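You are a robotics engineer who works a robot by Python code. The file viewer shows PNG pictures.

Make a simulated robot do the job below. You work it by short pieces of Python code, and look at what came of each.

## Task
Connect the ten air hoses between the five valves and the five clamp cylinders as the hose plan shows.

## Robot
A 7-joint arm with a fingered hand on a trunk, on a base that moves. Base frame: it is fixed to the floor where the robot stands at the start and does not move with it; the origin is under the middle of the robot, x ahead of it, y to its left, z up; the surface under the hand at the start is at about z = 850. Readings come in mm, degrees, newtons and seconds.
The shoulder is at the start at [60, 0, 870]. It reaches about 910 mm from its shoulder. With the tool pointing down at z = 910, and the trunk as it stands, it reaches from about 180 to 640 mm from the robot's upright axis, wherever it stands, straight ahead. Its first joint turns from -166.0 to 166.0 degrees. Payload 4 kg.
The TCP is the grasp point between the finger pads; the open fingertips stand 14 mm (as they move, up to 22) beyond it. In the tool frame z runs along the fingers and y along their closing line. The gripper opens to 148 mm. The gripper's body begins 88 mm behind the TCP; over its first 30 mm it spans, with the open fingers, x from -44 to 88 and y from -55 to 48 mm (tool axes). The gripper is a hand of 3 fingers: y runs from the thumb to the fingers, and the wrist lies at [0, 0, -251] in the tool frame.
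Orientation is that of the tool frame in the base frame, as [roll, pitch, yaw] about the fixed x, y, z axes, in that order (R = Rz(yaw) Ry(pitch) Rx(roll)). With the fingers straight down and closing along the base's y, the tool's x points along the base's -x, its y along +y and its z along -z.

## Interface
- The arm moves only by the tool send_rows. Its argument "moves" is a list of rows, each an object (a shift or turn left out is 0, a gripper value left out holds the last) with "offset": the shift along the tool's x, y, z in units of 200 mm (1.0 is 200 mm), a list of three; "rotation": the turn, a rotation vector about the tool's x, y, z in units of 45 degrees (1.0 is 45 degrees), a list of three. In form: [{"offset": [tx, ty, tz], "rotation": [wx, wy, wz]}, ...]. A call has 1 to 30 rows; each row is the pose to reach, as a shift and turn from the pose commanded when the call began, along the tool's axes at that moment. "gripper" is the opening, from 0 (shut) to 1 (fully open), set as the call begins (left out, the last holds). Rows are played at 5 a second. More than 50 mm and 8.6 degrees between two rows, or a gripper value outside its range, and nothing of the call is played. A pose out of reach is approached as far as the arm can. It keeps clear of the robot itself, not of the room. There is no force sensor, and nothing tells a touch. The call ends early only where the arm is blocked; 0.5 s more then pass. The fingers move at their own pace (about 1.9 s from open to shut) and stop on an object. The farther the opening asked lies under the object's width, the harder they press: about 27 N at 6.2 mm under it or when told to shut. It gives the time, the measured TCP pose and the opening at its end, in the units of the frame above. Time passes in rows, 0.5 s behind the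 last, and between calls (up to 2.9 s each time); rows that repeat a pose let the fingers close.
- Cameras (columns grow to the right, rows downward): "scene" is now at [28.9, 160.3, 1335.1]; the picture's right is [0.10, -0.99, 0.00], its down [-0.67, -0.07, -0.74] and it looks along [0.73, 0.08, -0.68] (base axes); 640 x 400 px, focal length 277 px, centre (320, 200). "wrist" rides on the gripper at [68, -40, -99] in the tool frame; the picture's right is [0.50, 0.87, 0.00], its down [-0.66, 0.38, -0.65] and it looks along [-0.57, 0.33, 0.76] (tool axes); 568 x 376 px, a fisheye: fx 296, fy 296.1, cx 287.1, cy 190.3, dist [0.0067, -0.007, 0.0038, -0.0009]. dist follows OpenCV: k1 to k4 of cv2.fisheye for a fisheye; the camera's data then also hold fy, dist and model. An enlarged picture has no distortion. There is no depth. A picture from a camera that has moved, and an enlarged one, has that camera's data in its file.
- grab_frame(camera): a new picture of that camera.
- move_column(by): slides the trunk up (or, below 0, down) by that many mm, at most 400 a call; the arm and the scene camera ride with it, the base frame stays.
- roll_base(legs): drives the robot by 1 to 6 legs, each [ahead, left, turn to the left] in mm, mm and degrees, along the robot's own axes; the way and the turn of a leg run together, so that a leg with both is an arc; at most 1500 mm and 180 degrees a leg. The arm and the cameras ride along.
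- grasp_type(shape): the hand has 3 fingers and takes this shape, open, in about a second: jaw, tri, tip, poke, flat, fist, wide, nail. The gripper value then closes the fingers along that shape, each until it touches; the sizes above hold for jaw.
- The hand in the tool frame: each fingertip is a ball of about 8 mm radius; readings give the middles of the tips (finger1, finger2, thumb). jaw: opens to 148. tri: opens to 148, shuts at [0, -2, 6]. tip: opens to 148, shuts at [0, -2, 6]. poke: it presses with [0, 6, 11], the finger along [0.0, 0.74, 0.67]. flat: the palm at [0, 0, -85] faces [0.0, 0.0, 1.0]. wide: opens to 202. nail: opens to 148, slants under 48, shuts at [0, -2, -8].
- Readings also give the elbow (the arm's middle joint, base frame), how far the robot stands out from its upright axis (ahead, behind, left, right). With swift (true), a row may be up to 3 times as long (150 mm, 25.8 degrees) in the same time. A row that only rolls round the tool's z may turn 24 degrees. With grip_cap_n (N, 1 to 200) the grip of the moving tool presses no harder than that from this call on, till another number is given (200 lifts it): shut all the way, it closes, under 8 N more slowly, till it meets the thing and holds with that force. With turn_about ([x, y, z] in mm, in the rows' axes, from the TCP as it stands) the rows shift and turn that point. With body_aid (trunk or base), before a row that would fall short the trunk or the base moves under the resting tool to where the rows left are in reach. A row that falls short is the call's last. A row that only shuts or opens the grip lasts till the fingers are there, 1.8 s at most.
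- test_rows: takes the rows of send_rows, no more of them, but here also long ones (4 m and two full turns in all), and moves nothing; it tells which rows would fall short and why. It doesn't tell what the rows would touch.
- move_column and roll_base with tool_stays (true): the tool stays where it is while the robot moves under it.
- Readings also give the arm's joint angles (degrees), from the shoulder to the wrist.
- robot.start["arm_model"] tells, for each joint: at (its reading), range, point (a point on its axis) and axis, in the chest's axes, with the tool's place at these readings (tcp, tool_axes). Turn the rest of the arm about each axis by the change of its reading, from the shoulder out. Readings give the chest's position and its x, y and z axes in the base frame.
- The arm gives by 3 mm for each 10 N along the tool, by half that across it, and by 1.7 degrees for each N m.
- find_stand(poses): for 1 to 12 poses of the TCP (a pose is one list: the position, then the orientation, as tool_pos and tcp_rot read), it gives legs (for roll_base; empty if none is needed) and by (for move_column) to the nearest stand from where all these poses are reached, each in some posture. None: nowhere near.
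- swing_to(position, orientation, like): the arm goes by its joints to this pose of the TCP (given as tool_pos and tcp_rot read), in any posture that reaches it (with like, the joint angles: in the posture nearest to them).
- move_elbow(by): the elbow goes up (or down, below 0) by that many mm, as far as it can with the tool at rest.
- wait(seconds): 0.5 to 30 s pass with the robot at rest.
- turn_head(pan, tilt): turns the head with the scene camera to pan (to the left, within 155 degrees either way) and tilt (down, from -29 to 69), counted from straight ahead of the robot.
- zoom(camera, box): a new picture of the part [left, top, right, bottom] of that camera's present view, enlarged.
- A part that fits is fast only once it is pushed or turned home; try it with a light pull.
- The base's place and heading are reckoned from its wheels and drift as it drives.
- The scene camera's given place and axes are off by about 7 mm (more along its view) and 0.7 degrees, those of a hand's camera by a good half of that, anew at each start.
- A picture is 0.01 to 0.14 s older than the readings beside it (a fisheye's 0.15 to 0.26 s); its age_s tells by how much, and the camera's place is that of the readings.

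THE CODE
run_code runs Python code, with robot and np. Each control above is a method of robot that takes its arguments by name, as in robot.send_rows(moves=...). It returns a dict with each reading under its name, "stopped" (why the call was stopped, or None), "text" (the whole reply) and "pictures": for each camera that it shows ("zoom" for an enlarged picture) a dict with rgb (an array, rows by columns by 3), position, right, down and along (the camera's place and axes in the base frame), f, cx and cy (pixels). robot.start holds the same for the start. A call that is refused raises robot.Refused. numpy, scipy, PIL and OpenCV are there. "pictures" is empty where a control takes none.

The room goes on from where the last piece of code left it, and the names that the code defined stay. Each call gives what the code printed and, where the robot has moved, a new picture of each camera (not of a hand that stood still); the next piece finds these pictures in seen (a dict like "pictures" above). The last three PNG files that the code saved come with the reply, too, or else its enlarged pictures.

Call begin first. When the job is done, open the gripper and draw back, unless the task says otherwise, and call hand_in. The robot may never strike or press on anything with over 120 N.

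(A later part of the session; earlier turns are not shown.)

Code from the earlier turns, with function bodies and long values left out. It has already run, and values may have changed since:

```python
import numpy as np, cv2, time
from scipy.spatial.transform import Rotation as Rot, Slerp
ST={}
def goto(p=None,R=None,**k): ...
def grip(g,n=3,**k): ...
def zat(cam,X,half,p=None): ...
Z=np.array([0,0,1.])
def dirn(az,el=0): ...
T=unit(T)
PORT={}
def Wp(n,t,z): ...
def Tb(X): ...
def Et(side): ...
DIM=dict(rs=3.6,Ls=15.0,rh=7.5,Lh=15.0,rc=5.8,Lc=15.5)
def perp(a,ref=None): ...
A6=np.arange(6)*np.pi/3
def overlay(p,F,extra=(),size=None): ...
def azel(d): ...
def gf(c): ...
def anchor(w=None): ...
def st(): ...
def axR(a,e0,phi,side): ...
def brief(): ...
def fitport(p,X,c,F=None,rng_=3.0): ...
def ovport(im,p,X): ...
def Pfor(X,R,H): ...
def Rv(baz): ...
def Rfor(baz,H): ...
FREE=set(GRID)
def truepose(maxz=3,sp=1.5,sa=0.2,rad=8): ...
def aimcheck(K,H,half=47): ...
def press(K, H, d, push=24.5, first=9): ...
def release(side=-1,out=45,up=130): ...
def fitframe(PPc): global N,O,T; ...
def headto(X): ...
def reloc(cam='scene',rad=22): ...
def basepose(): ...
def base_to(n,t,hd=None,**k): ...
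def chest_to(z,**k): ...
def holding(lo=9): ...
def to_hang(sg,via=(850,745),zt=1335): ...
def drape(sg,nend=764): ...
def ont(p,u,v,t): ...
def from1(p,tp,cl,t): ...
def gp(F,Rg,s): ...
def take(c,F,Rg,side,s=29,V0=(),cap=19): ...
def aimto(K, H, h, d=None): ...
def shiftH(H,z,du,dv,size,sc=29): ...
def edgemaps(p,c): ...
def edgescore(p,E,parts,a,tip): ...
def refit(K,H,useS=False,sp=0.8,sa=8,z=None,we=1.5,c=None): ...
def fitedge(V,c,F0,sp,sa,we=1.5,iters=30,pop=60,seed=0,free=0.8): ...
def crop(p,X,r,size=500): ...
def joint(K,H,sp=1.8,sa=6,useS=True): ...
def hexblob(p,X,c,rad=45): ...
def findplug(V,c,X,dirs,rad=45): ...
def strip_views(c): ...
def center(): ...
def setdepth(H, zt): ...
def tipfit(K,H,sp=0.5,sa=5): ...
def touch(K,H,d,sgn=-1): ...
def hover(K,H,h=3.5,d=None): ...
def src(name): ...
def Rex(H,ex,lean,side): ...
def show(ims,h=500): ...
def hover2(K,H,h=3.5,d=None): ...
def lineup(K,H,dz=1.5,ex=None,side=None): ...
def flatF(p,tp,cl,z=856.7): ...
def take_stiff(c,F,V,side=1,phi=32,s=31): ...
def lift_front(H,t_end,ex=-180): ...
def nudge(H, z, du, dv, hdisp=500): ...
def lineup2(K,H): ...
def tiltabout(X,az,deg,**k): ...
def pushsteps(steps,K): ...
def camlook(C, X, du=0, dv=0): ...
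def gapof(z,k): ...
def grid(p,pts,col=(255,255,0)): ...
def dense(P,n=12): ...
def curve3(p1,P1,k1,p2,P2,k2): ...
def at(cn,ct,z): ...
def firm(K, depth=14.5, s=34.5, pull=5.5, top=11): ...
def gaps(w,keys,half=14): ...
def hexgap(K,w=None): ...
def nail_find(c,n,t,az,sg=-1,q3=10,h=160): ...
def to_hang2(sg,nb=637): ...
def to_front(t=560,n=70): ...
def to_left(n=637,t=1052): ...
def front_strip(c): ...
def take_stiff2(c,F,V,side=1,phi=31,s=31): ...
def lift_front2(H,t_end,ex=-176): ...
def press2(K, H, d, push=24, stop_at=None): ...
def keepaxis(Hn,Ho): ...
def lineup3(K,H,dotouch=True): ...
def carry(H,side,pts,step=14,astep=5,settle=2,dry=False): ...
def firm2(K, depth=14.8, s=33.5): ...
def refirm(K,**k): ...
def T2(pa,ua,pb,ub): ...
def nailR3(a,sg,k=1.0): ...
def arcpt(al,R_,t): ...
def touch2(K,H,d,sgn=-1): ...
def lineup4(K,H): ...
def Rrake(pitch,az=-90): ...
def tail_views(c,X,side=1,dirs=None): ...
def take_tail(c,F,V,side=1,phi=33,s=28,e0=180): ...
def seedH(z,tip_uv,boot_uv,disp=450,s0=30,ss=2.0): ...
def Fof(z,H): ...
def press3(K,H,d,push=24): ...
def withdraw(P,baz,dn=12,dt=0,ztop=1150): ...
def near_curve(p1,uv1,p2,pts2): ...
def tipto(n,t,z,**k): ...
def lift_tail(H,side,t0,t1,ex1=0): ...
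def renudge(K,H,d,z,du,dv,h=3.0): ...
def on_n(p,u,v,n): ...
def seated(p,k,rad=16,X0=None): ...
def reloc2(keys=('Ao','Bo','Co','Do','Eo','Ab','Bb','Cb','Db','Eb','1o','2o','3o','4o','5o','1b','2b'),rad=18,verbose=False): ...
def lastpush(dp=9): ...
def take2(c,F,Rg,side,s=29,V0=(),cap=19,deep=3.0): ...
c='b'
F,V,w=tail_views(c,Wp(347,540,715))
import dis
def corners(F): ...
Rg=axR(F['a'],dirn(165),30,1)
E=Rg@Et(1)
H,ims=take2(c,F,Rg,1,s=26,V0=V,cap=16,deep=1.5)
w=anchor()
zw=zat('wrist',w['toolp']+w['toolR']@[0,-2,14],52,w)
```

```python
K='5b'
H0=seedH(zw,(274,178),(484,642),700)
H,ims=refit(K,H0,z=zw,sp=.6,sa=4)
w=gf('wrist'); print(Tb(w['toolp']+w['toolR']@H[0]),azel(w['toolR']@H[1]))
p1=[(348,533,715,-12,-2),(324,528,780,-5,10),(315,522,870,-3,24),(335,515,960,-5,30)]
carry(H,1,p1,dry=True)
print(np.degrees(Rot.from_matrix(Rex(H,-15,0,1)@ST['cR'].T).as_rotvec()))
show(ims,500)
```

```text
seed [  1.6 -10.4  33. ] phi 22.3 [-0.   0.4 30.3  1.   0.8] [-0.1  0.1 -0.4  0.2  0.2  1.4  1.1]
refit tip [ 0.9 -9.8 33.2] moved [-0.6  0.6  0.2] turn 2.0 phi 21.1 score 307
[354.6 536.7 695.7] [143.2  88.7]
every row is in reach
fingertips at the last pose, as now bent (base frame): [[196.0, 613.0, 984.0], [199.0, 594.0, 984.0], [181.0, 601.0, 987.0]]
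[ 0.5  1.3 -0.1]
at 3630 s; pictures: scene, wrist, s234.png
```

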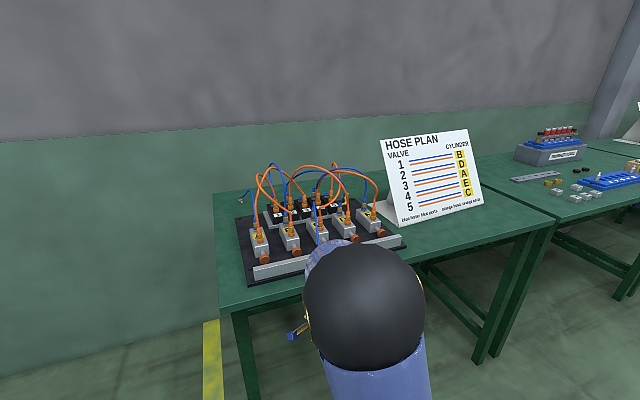

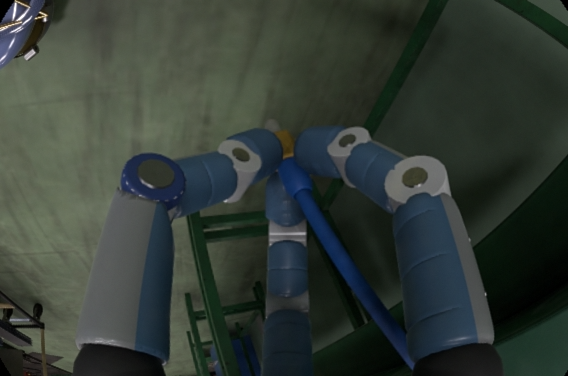

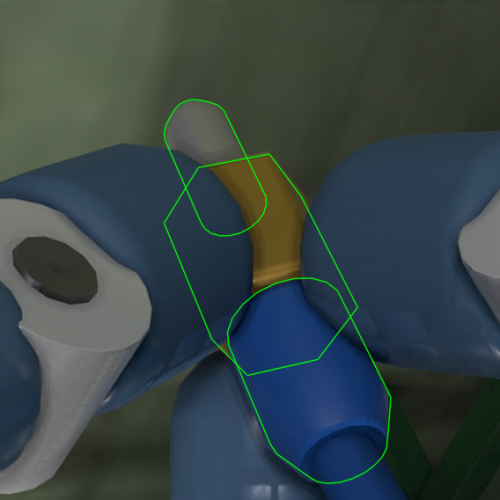

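```python
carry(H,1,p1); st()
headto(Wp(480,490,980)); s=zat('scene',Wp(470,490,980),260); show([s['rgb']],600)
```

```text
t 3634.5 tcp [348.4 512.3 989.7] err [-1.2 -0.4 -1.6] gap 10.2 q [ -9  27 -35  57  13 108 -16] base [-152.8  604.2] hd -0.1 chest 863 
gap 10.2 r [11.4 10.4 10.9] z [5.7 4.9 5.2] tcp [349.  512.9 989.7] err [-0.7  0.2 -1.6]
at 3636 s; pictures: scene, wrist, s235.png
```

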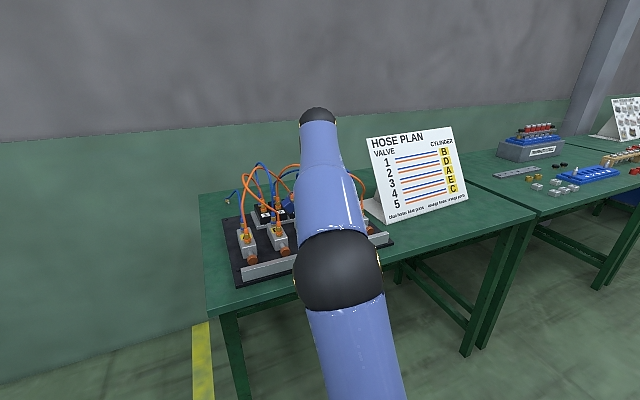

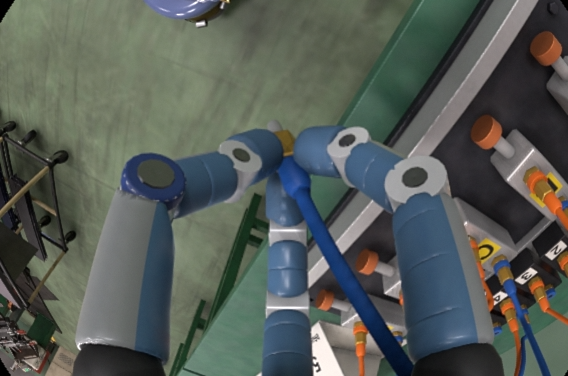

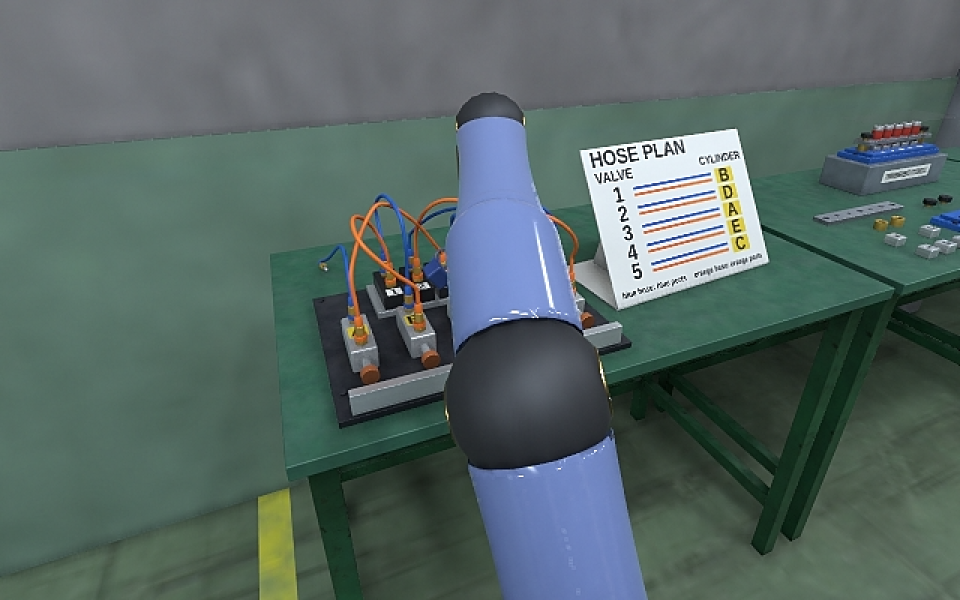

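```python
chest_to(1140,tool_stays=True); anchor(); st(); holding(5)
p2=[(360,505,1050,-5,30),(425,490,1110,0,26)]
carry(H,1,p2,dry=True); brief()
```

```text
gap 9.4 r [11.4 10.4 10.9] z [5.7 4.9 5.2] tcp [349.4 513.  988.5] err [0. 0. 0.]
every row is in reach
fingertips at the last pose, as now bent (base frame): [[286.0, 611.0, 1138.0], [291.0, 592.0, 1138.0], [272.0, 597.0, 1140.0]]
t 3640.4 tcp [348.6 513.7 989.3] err [-0.8  0.7  0.8] gap 9.4 q [-14  37 -34  96  20  64 -22] base [-152.8  604.2] hd -0.1 chest 1139
at 3640 s; pictures: scene, wrist
```

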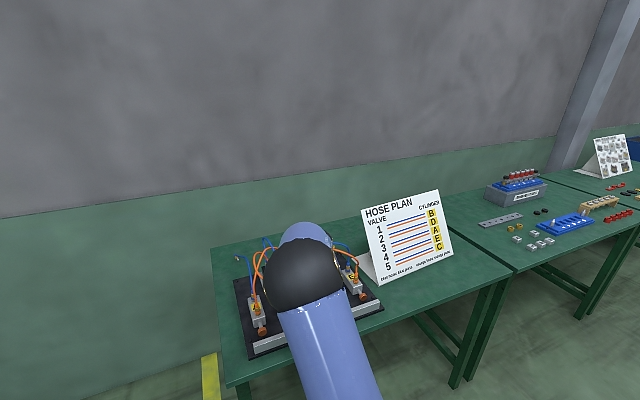

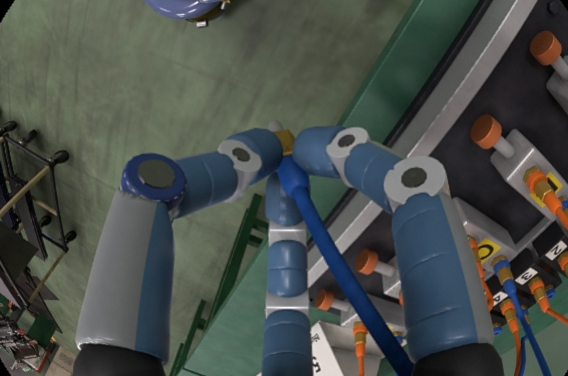

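```python
carry(H,1,p2); st()
base_to(20,400,tool_stays=True); anchor(); st(); brief(); holding(5)
p3=[(490,460,1165,15,24),(560,425,1190,50,22)]
carry(H,1,p3,dry=True)
```

```text
t 3643.7 tcp [ 436.7  489.3 1141. ] err [-0.9  0.3 -1.3] gap 9.3 q [ -4  41 -32  56  19  92 -22] base [-152.8  604.2] hd -0.1 chest 1139 
gap 9.3 r [11.4 10.4 10.9] z [5.7 4.9 5.2] tcp [ 437.5  488.3 1141.3] err [-0.1 -0.7 -1. ]
t 3649.7 tcp [ 440.  486. 1143.] err [0. 0. 0.] gap 9.3 q [-41   7 -30 104   5  74  10] base [ 22.3 394.2] hd -0.1 chest 1140 
gap 9.3 r [11.4  9.9 10.9] z [5.7 5.8 5.2] tcp [ 439.8  485.9 1142.1] err [0. 0. 0.]
t 3649.7 tcp [ 440.  486. 1143.] err [0.2 0.1 0.9] gap 9.3 q [-41   7 -30 104   5  74  10] base [ 22.3 394.2] hd -0.1 chest 1140 
every row is in reach
fingertips at the last pose, as now bent (base frame): [[417.0, 584.0, 1218.0], [434.0, 575.0, 1218.0], [418.0, 565.0, 1218.0]]
at 3650 s; pictures: scene, wrist
```

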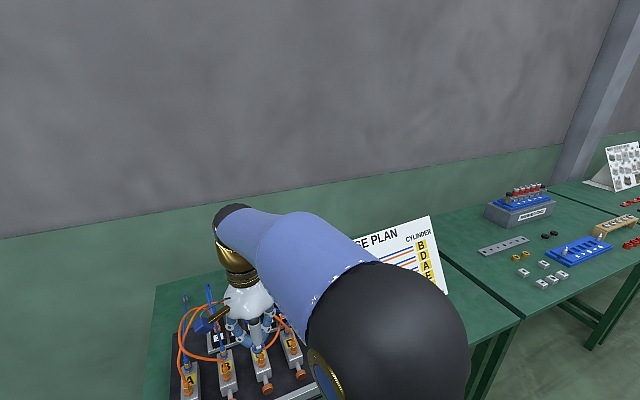

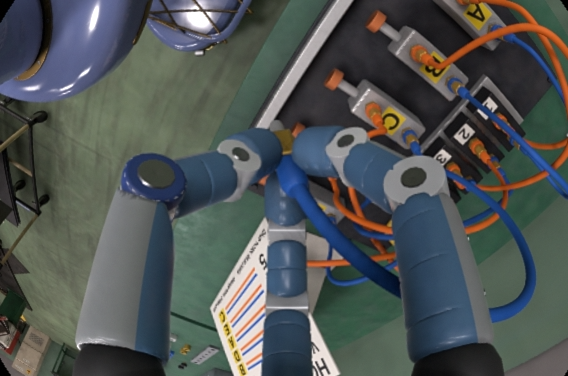

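```python
w=gf('wrist'); zw=zat('wrist',w['toolp']+w['toolR']@[0,-2,10],56,w)
H1,ims=refit(K,H,z=zw,sp=1.5,sa=8)
show([zw['rgb']]+ims,600)
```

```text
refit tip [ 0.9 -6.9 34.8] moved [-0.   2.9  1.6] turn 7.3 phi 13.8 score 279
at 3650 s; pictures: s236.png
```

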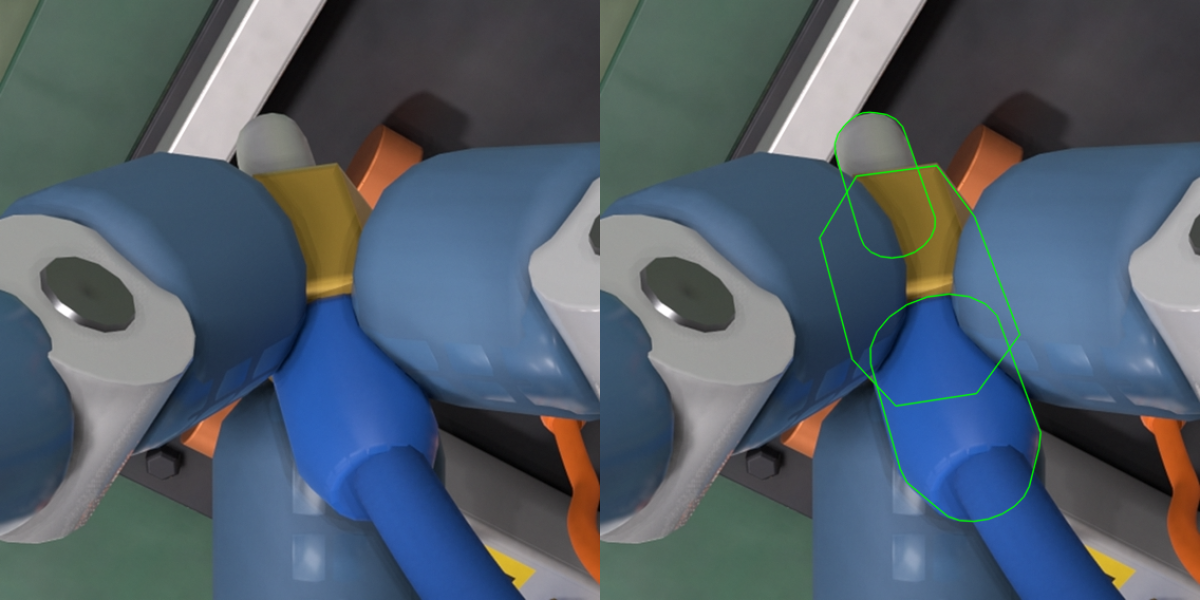

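```python
carry(H,1,p3); st()
base_to(122,260,tool_stays=True); anchor(); st(); brief(); holding(5)
p4=[(640,395,1180,105,16),(710,375,1140,150,10),(755,368,1070,168,6)]
carry(H1,1,p4,dry=True)
carry(H1,1,p4+[(760,372,1000,174,3),(752,372,958,175,0),(750,372,900,175,0)],dry=True)
```

```text
t 3653.2 tcp [ 566.4  433.1 1223.3] err [-1.   0.8  0.2] gap 10.7 q [-20  24 -24  67   9  92 -52] base [ 22.3 394.3] hd -0.1 chest 1140 
gap 10.7 r [11.   9.9 10.9] z [5.1 5.8 5.2] tcp [ 567.2  432.6 1223.1] err [-0.2  0.3  0. ]
t 3657.8 tcp [ 567.1  430.4 1223.9] err [0. 0. 0.] gap 10.8 q [-39  11 -17  84   3  86 -29] base [123.4 261.5] hd -0.4 chest 1139 
gap 10.8 r [11.   9.9 10.9] z [5.1 5.8 5.2] tcp [ 568.   429.8 1224. ] err [0. 0. 0.]
t 3657.8 tcp [ 567.1  430.4 1223.9] err [-0.9  0.6 -0.1] gap 10.8 q [-39  11 -17  84   3  86 -29] base [123.4 261.5] hd -0.4 chest 1139 
every row is in reach
fingertips at the last pose, as now bent (base frame): [[614.0, 549.0, 1101.0], [613.0, 568.0, 1101.0], [629.0, 559.0, 1099.0]]
every row is in reach
fingertips at the last pose, as now bent (base frame): [[613.0, 551.0, 932.0], [610.0, 570.0, 932.0], [627.0, 563.0, 928.0]]
at 3658 s; pictures: scene, wrist
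```

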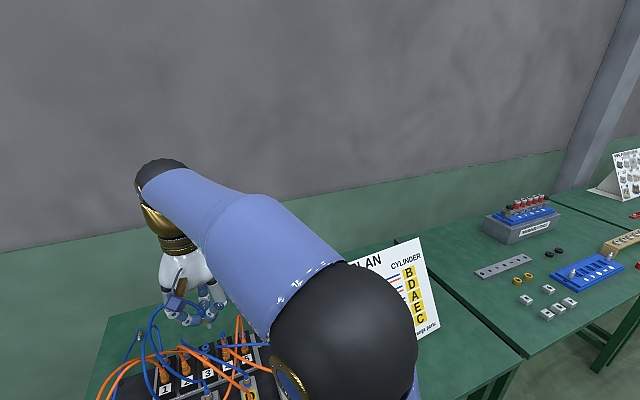

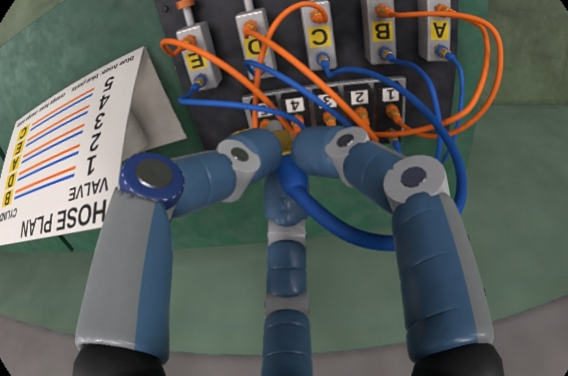

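```python
carry(H1,1,p4[:2]); st()
headto(Wp(700,420,1080)); s=zat('scene',Wp(700,430,1080),230); w=gf('wrist'); zw=zat('wrist',w['toolp']+w['toolR']@[0,-2,10],56,w); show([s['rgb'],zw['rgb']],560)
```

```text
t 3663.0 tcp [ 708.2  379.9 1175.7] err [1.6 1.5 0.5] gap 10.8 q [ -13   36   -2   54    3   93 -139] base [123.4 261.5] hd -0.4 chest 1139 
gap 10.8 r [11.   9.9 10.9] z [5.1 5.8 5.2] tcp [ 708.4  379.  1176.6] err [1.8 0.6 1.4]
at 3664 s; pictures: scene, wrist, s237.png
```

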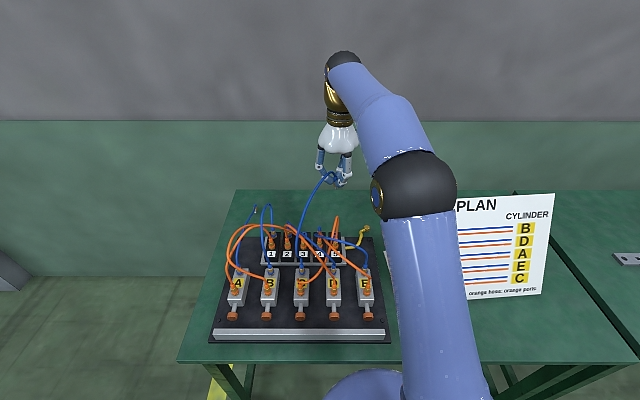

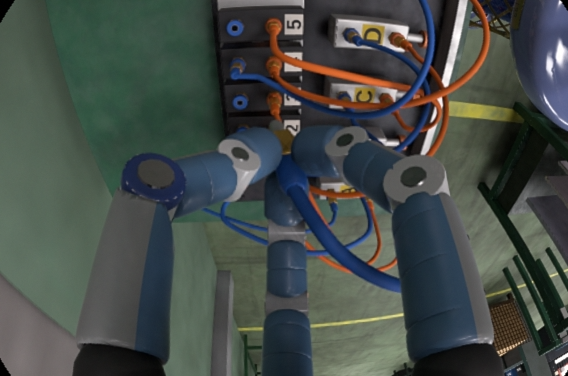

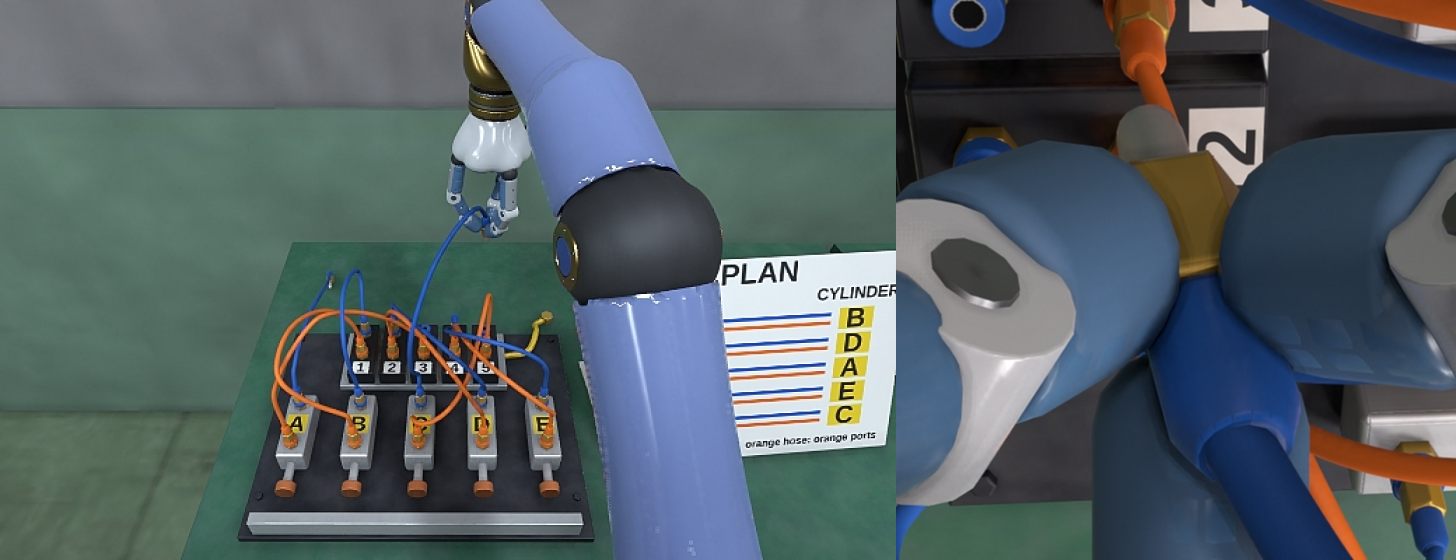

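```python
r=reloc2(); print(r if not isinstance(r,np.ndarray) else r.shape)
w=gf('wrist'); z5=zat('wrist',PORT['5b']+25*T,60,w)
H2,ims=refit(K,H1,z=zw,sp=1.2,sa=6)
show([overlay(z5,None,[PORT['5b'],PORT['3b']])]+ims,520); brief()
```

```text
frame from 11 shift [ 2.4 -2.5] turn -0.07 res 0.66
{'position': array([  12.9,  469.4, 1587.3]), 'right': array([ 0.3, -0.9,  0. ]), 'down': array([-0.8, -0.3, -0.6]), 'along': array([ 0.6,  0.2, -0.8]), 'f': 277.0, 'cx': 320.0, 'cy': 200.0, 'age_s': 0.049, 'rgb': array([[[116, 118, 124],
        [117, 120, 125],
        [117, 121, 126],
        ...,
        [111, 113, 118],
        [112, 114, 118],
        [109, 112, 117]],

       [[116, 118, 124],
        [116, 120, 125],
        [114, 118, 124],
        ...,
        [111, 114, 118],
        [109, 111, 116],
        [109, 111, 116]],

       [[117, 120, 126],
        [116, 120, 125],
        [116, 120, 125],
        ...,
        [112, 115, 119],
        [111, 114, 118],
        [110, 112, 117]],

       ...,

       [[ 84,  97,  87],
        [ 83,  97,  85],
        [ 82,  97,  85],
        ...,
        [ 98, 119, 102],
        [ 98, 118, 101],
        [ 99, 119, 102]],

       [[ 85,  99,  88],
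        [ 83,  97,  85],
        [ 80,  95,  83],
        ...,
        [ 98, 120, 102],
        [ 99, 120, 102],
        [ 98, 119, 102]],

       [[ 85,  99,  88],
        [ 83,  97,  86],
        [ 85, 100,  88],
        ...,
        [ 98, 119, 103],
        [ 99, 120, 103],
        [101, 122, 105]]], shape=(400, 640, 3), dtype=uint8), 'toolR': array([[ 0.3, -0.8,  0.6],
       [-0.9, -0.3,  0.2],
       [ 0. , -0.6, -0.8]]), 'cam': 'scene'}
refit tip [ 1.  -7.  34.7] moved [ 0.1 -0.  -0.1] turn 0.0 phi 13.5 score 274
t 3663.0 tcp [ 705.9  382.5 1175.7] err [1.6 1.5 0.5] gap 10.8 q [ -13   36   -2   54    3   93 -139] base [121.2 263.4] hd -0.3 chest 1139
at 3665 s; pictures: scene, wrist, s238.png
```

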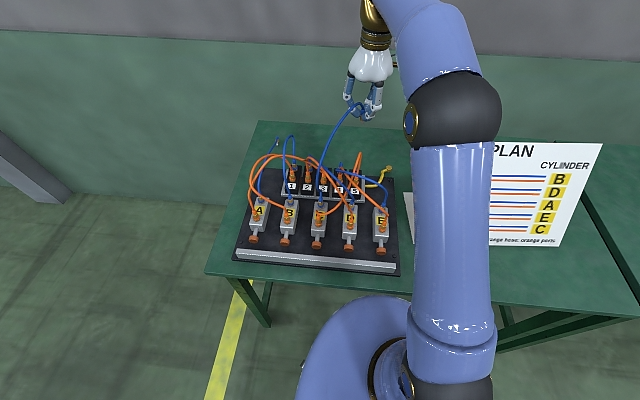

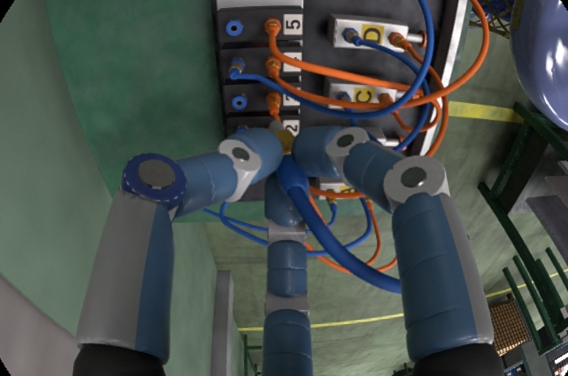

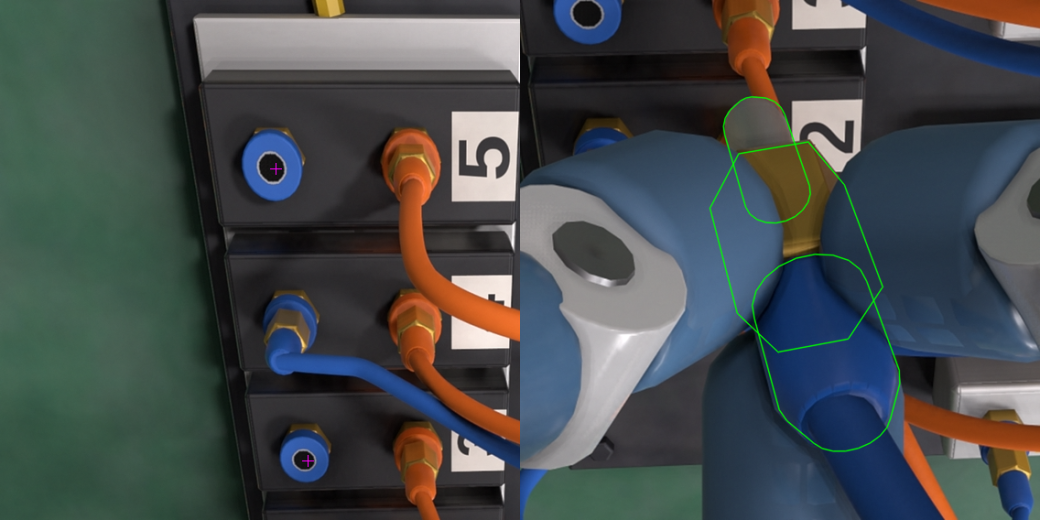

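```python
H=H2
p5=[(760,368,1070,168,6),(764,370,1000,174,3),(756,372,962,175,0)]
carry(H,1,p5,dry=True); carry(H,1,p5,step=10); st()
headto(PORT[K]+60*Z); s=zat('scene',PORT[K]+60*Z,110); w=gf('wrist'); zw=zat('wrist',w['toolp']+w['toolR']@[0,-2,12],54,w); show([s['rgb'],zw['rgb']],560)
```

```text
every row is in reach
fingertips at the last pose, as now bent (base frame): [[621.0, 550.0, 994.0], [618.0, 569.0, 994.0], [635.0, 563.0, 990.0]]
t 3670.5 tcp [754.4 373.6 997. ] err [-3.1  0.4 -0.4] gap 9.6 q [  -9   63    4   37    0   93 -164] base [121.2 263.4] hd -0.3 chest 1139 
gap 9.6 r [11.   9.9 10.9] z [5.1 5.8 5.2] tcp [755.2 372.9 996.8] err [-2.2 -0.3 -0.6]
at 3672 s; pictures: scene, wrist, s239.png
```

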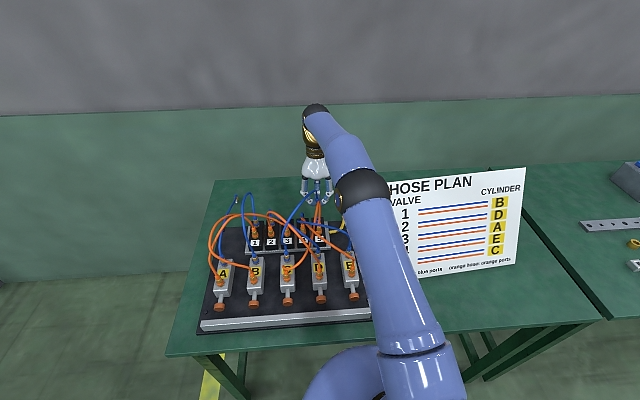

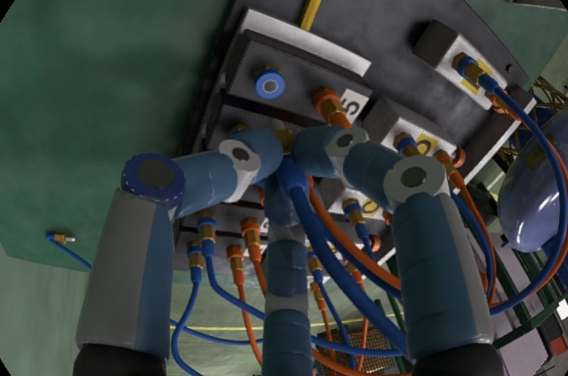

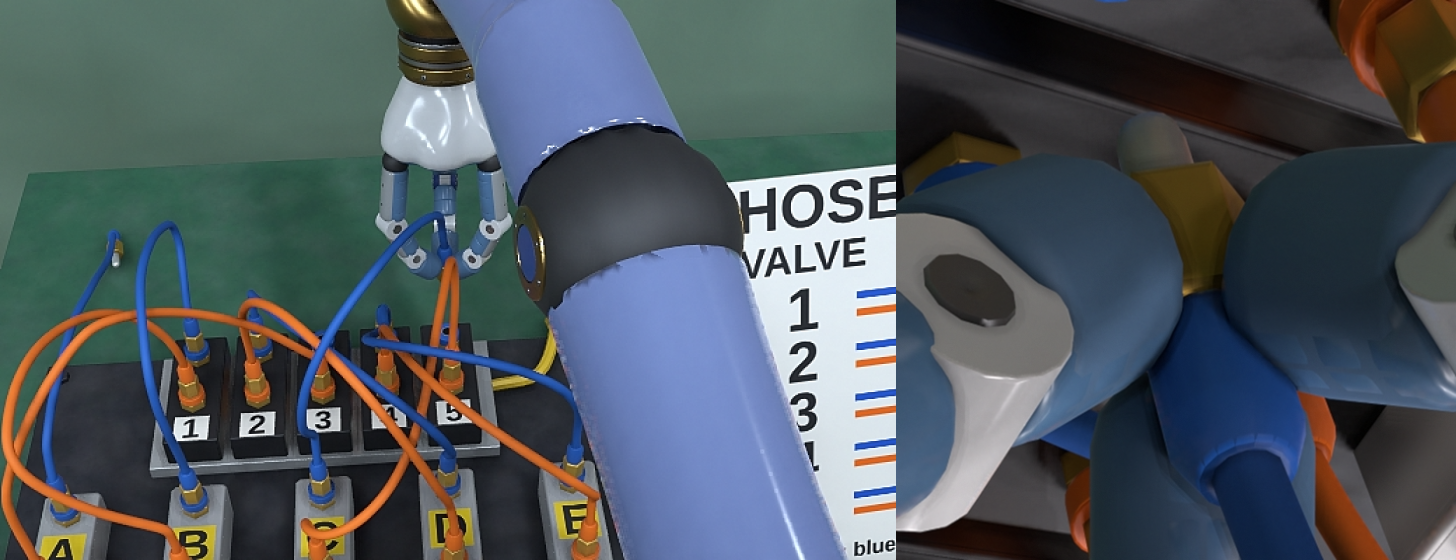

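```python
chest_to(1060,tool_stays=True); anchor(); brief()
w=gf('wrist'); zw=zat('wrist',w['toolp']+w['toolR']@[0,-2,12],54,w)
H2,ims=refit(K,H,z=zw,sp=.8,sa=5)
show([zw['rgb']]+ims,600)
```

```text
t 3674.9 tcp [754.9 373.1 997.5] err [-0.4  0.7  0.5] gap 9.8 q [  -9   68    6   13   -2  112 -164] base [121.2 263.4] hd -0.3 chest 1065 
refit tip [ 1.5 -6.8 34.5] moved [ 0.4  0.1 -0.2] turn 0.9 phi 13.1 score 257
at 3675 s; pictures: scene, wrist, s240.png
```

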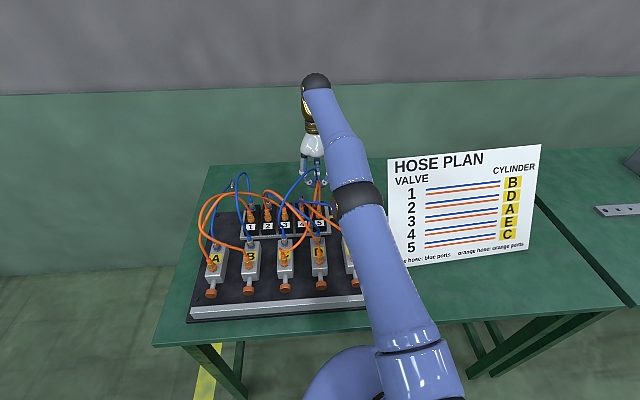

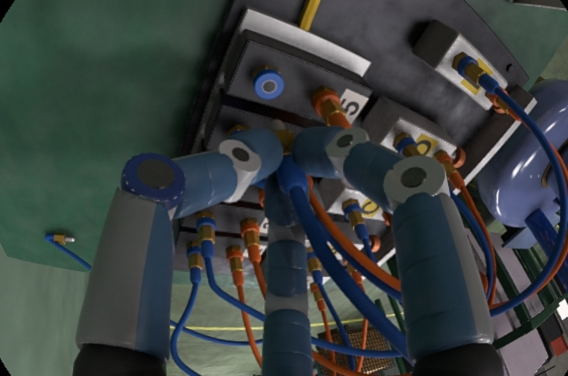

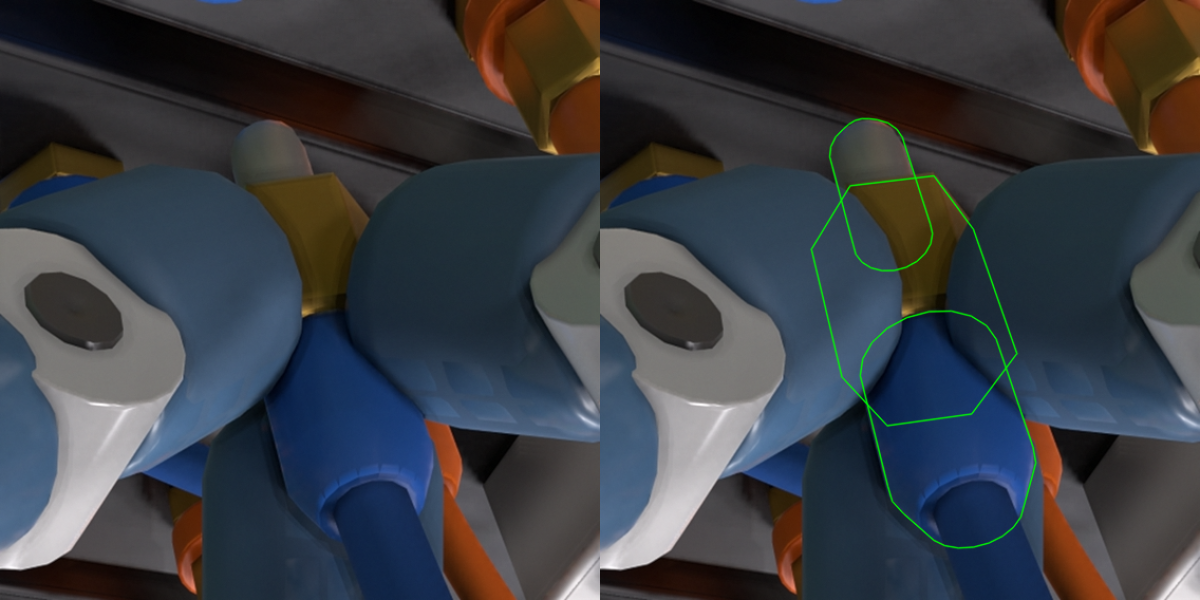

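```python
chest_to(1145,tool_stays=True); anchor(); H=H2
p6=[(751,372,937,175,0)]
carry(H,1,p6,dry=True); carry(H,1,p6,step=8)
H,d,z,ims=lineup4(K,H); brief()
show(ims,480)
```

```text
every row is in reach
fingertips at the last pose, as now bent (base frame): [[615.0, 550.0, 969.0], [612.0, 568.0, 970.0], [629.0, 562.0, 966.0]]
t 3678.4 tcp [752.5 374.  973.2] err [0.2 0.9 1. ] gap 9.8 q [  -9   63    1   42    3   88 -166] base [121.2 263.4] hd -0.3 chest 1144 
aim 5b ports 2 pnp [ 0.8  0.2 -0.5] ring shift [-0.1  0.1] (228) tip-hole [ 3.3 -0.1 20.9] tilt 0.3
aim 5b ports 2 pnp [ 0.4  0.2 -0.1] ring shift [0. 0.] (209) tip-hole [-1.4  0.7 10. ] tilt 0.3
[(4, 0.5), (1.5, 0.2), (-1, 3.3)]
touch at -1 give 3.3 ports 0 tip in tool [ 1.5 -6.8 34.5] -> [ 0.1 -6.2 37.4]
aim 5b ports 0 pnp [0. 0. 0.] ring shift [0.1 0.4] (182) tip-hole [5.6 4.6 3. ] tilt 0.3
aim 5b ports 0 pnp [0. 0. 0.] ring shift [-0.6  0.2] (172) tip-hole [ 0.4 -1.1  4.5] tilt 0.4
t 3687.6 tcp [751.4 372.7 958. ] err [ 0.4  1.7 -0. ] gap 10.4 q [  -9   63    1   44    2   86 -166] base [121.2 263.4] hd -0.3 chest 1144
at 3688 s; pictures: scene, wrist, s241.png
```

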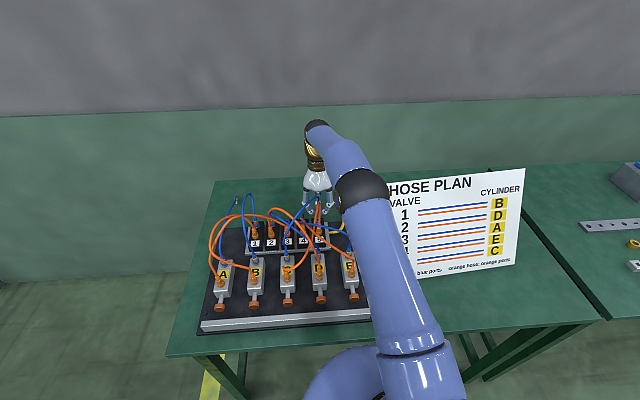

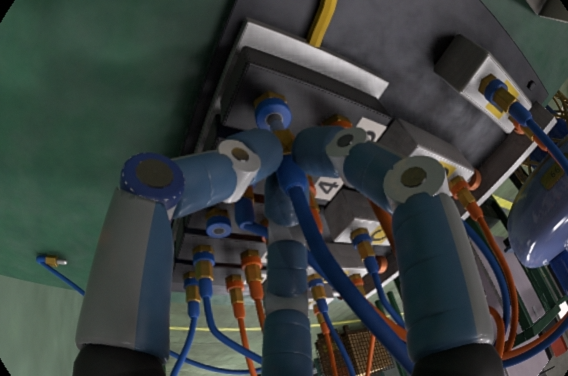

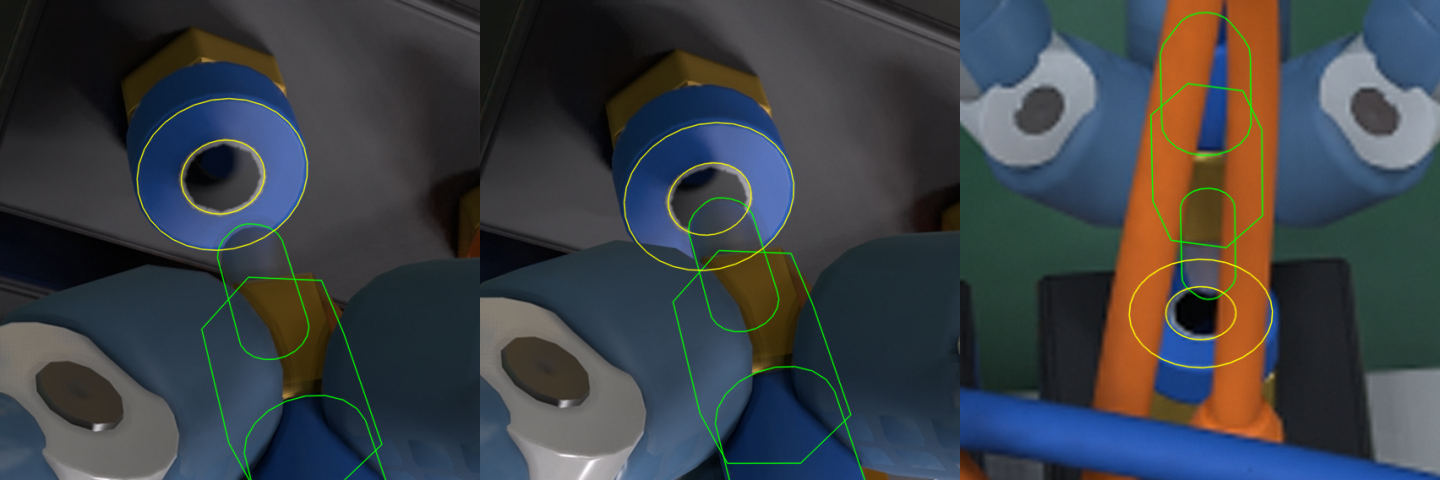

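```python
def bright(im,g=0.6): return (255*(im/255.)**g).astype(np.uint8)
zs=zat('scene',PORT[K]+10*Z,22)
show([bright(z['rgb']),bright(overlay(z,Fof(z,H))),bright(zs['rgb'])],480); st()
```

```text
gap 10.4 r [11.   9.9 10.9] z [5.1 5.8 5.2] tcp [752.  371.3 958.3] err [1.1 0.3 0.3]
at 3688 s; pictures: s242.png
```

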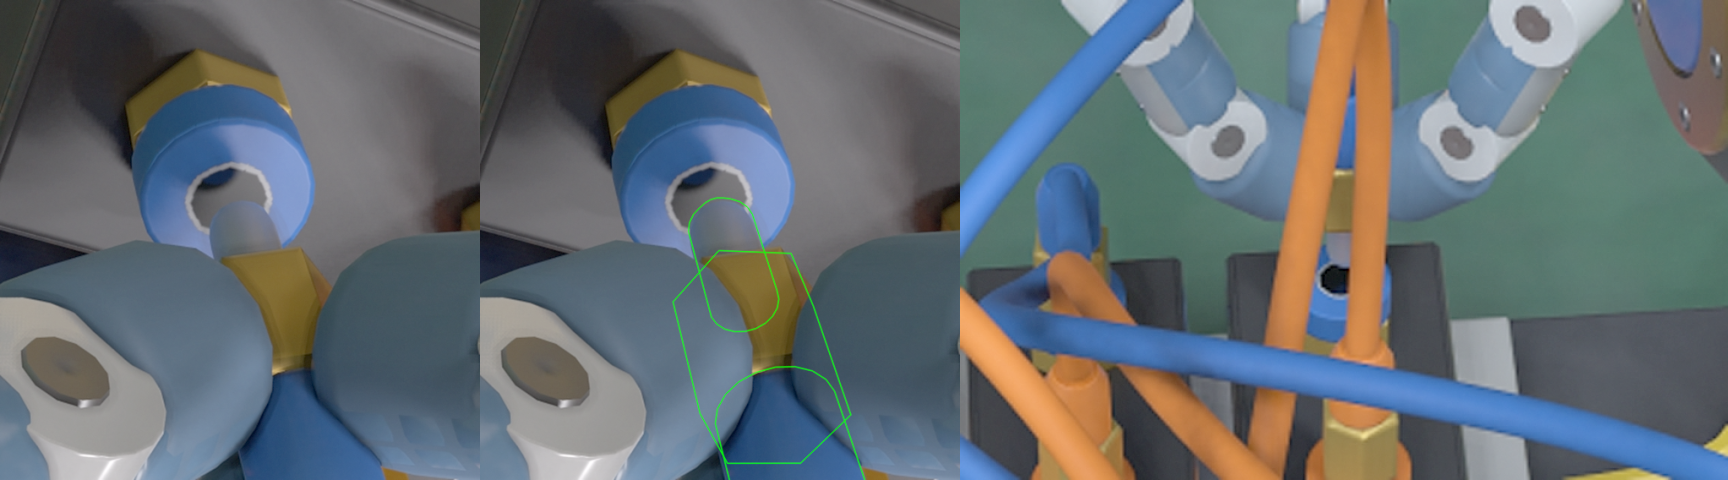

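```python
ok,im=press3(K,H,d); print(ok); st(); brief()
zs=zat('scene',PORT[K]+10*Z,22); w=gf('wrist'); zz=zat('wrist',PORT[K]+8*Z,47,w)
show([bright(zz['rgb']),bright(zs['rgb'])],520)
```

```text
cmd 7.0 reached 5.8 lateral [-0.4 -0.5] gap 10.0
  cmd 12.0 reached 8.8 lateral [-1.3  0.2] gap 9.9
  cmd 18.0 reached 12.1 lateral [-1.2 -0.6] gap 10.0
  cmd 22.0 reached 16.1 lateral [-0.4 -0.1] gap 10.2
  cmd 12.4 reached 13.0 lateral [ 1.4 -0.5] gap 9.0
  cmd 23.1 reached 16.3 lateral [ 0.6 -0.7] gap 11.1
False
gap 10.5 r [11.5  9.9  9.3] z [5.1 4.9 4.7] tcp [752.  372.4 939.6] err [1.4 0.3 1.6]
t 3699.9 tcp [751.5 373.2 939.8] err [0.9 1.1 1.8] gap 10.5 q [  -9   64    2   46    2   83 -166] base [121.2 263.4] hd -0.3 chest 1143
at 3700 s; pictures: scene, wrist, s243.png
```

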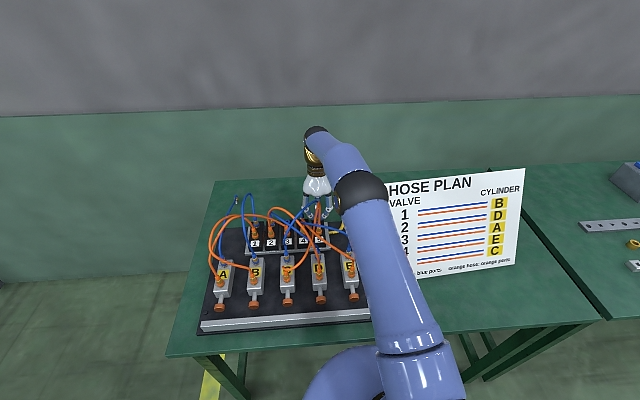

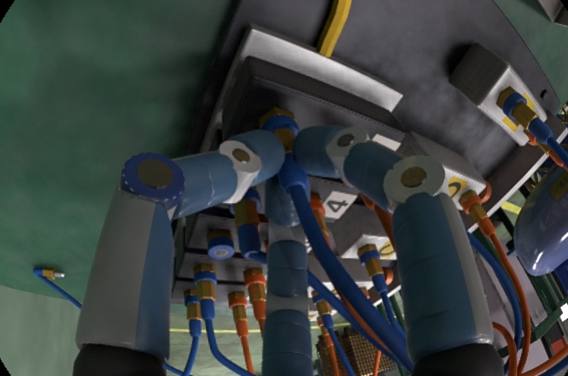

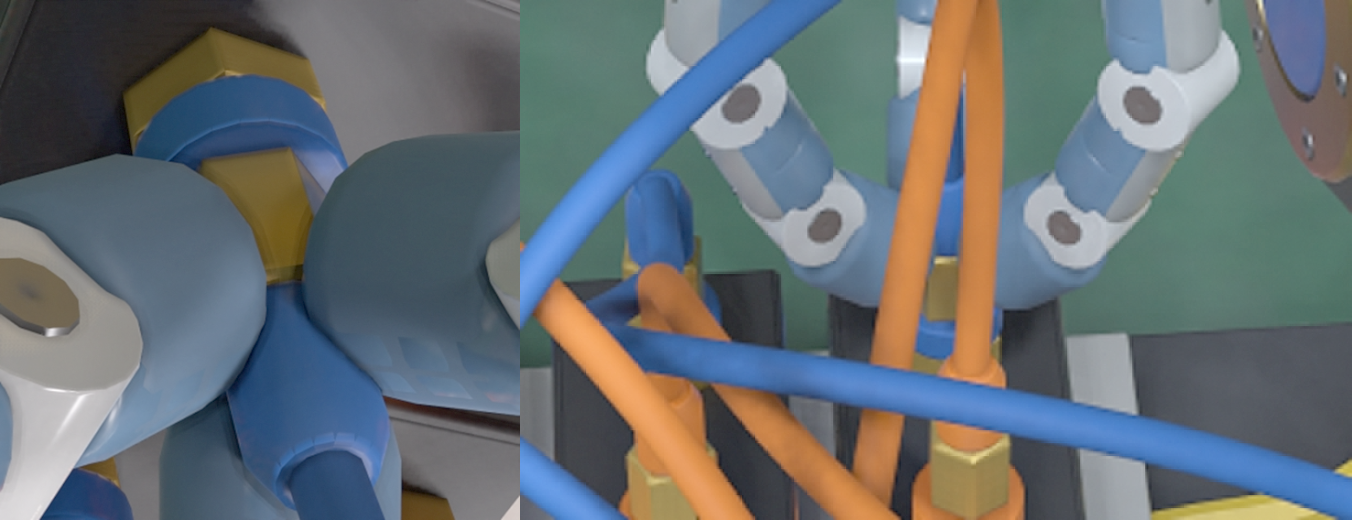

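```python
FREE.discard(K)
ims=refirm(K); brief()
zs=zat('scene',PORT[K]+10*Z,22)
show([bright(i) for i in ims]+[bright(zs['rgb'])],400)
```

```text
centre by [ 1.2  0.6 -0.5] ports 1
  5.0 moved 1.8 force ~10 7.7
  11.5 moved 2.2 force ~31 8.0
t 3712.3 tcp [750.4 372.6 940.3] err [0.9 1.2 2.4] gap 24.4 q [ -12   51   -1   71    2   58 -164] base [121.2 263.4] hd -0.3 chest 1144
at 3712 s; pictures: scene, wrist, s244.png
```

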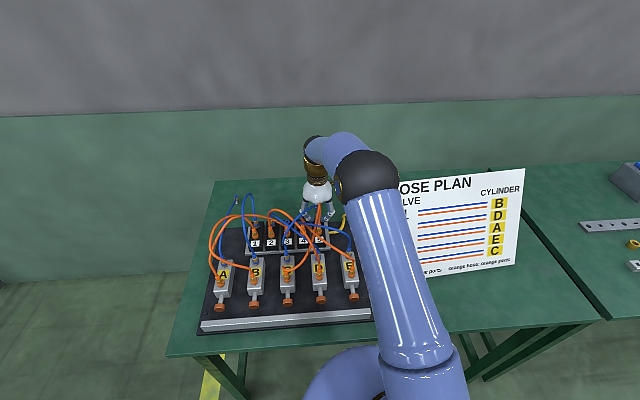

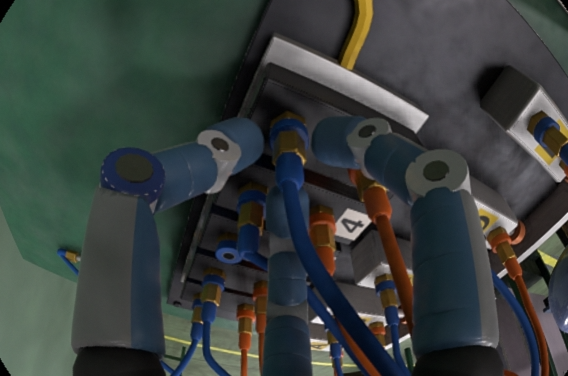

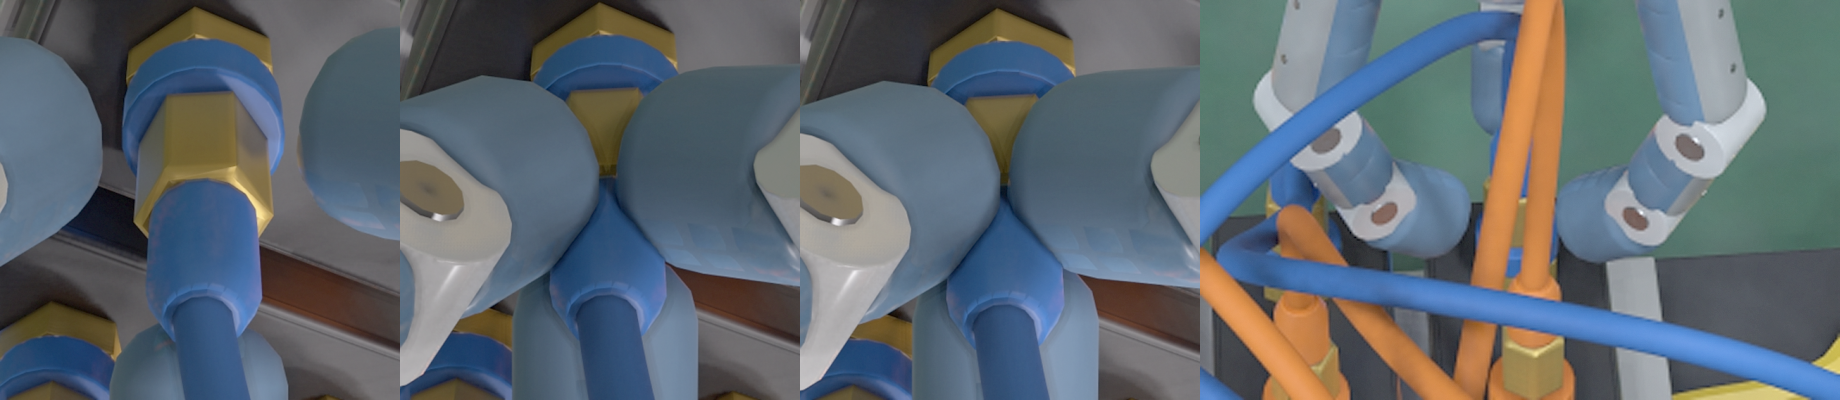

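```python
print(' '.join(i.argrepr for i in dis.get_instructions(withdraw) if i.argrepr))
withdraw(PORT[K],0,22,-8); brief()
headto(Wp(700,500,950)); s=zat('scene',Wp(720,520,960),260); show([s['rgb']],700)
```

```text
ST 'cR' R Tb + NULL ST 'cp' p Wp + NULL p 0 p 1 p 2 30 + R Wp + NULL p 0 dn 0.6 * + p 1 dt 0.6 * + p 2 75 + R Wp + NULL p 0 dn + p 1 dt + p 2 140 + rv + NULL T 0 R @ way path + NULL way 10 1 ('step', 'settle') brief + NULL None
t 3715.8 tcp [ 772.8  365.  1078.5] err [1.2 1.6 0.6] gap 24.4 q [ -10   48    0   51    0   81 -164] base [121.2 263.4] hd -0.3 chest 1144 
t 3715.8 tcp [ 772.8  365.  1078.5] err [1.2 1.6 0.6] gap 24.4 q [ -10   48    0   51    0   81 -164] base [121.2 263.4] hd -0.3 chest 1144
at 3717 s; pictures: scene, wrist, s245.png
```

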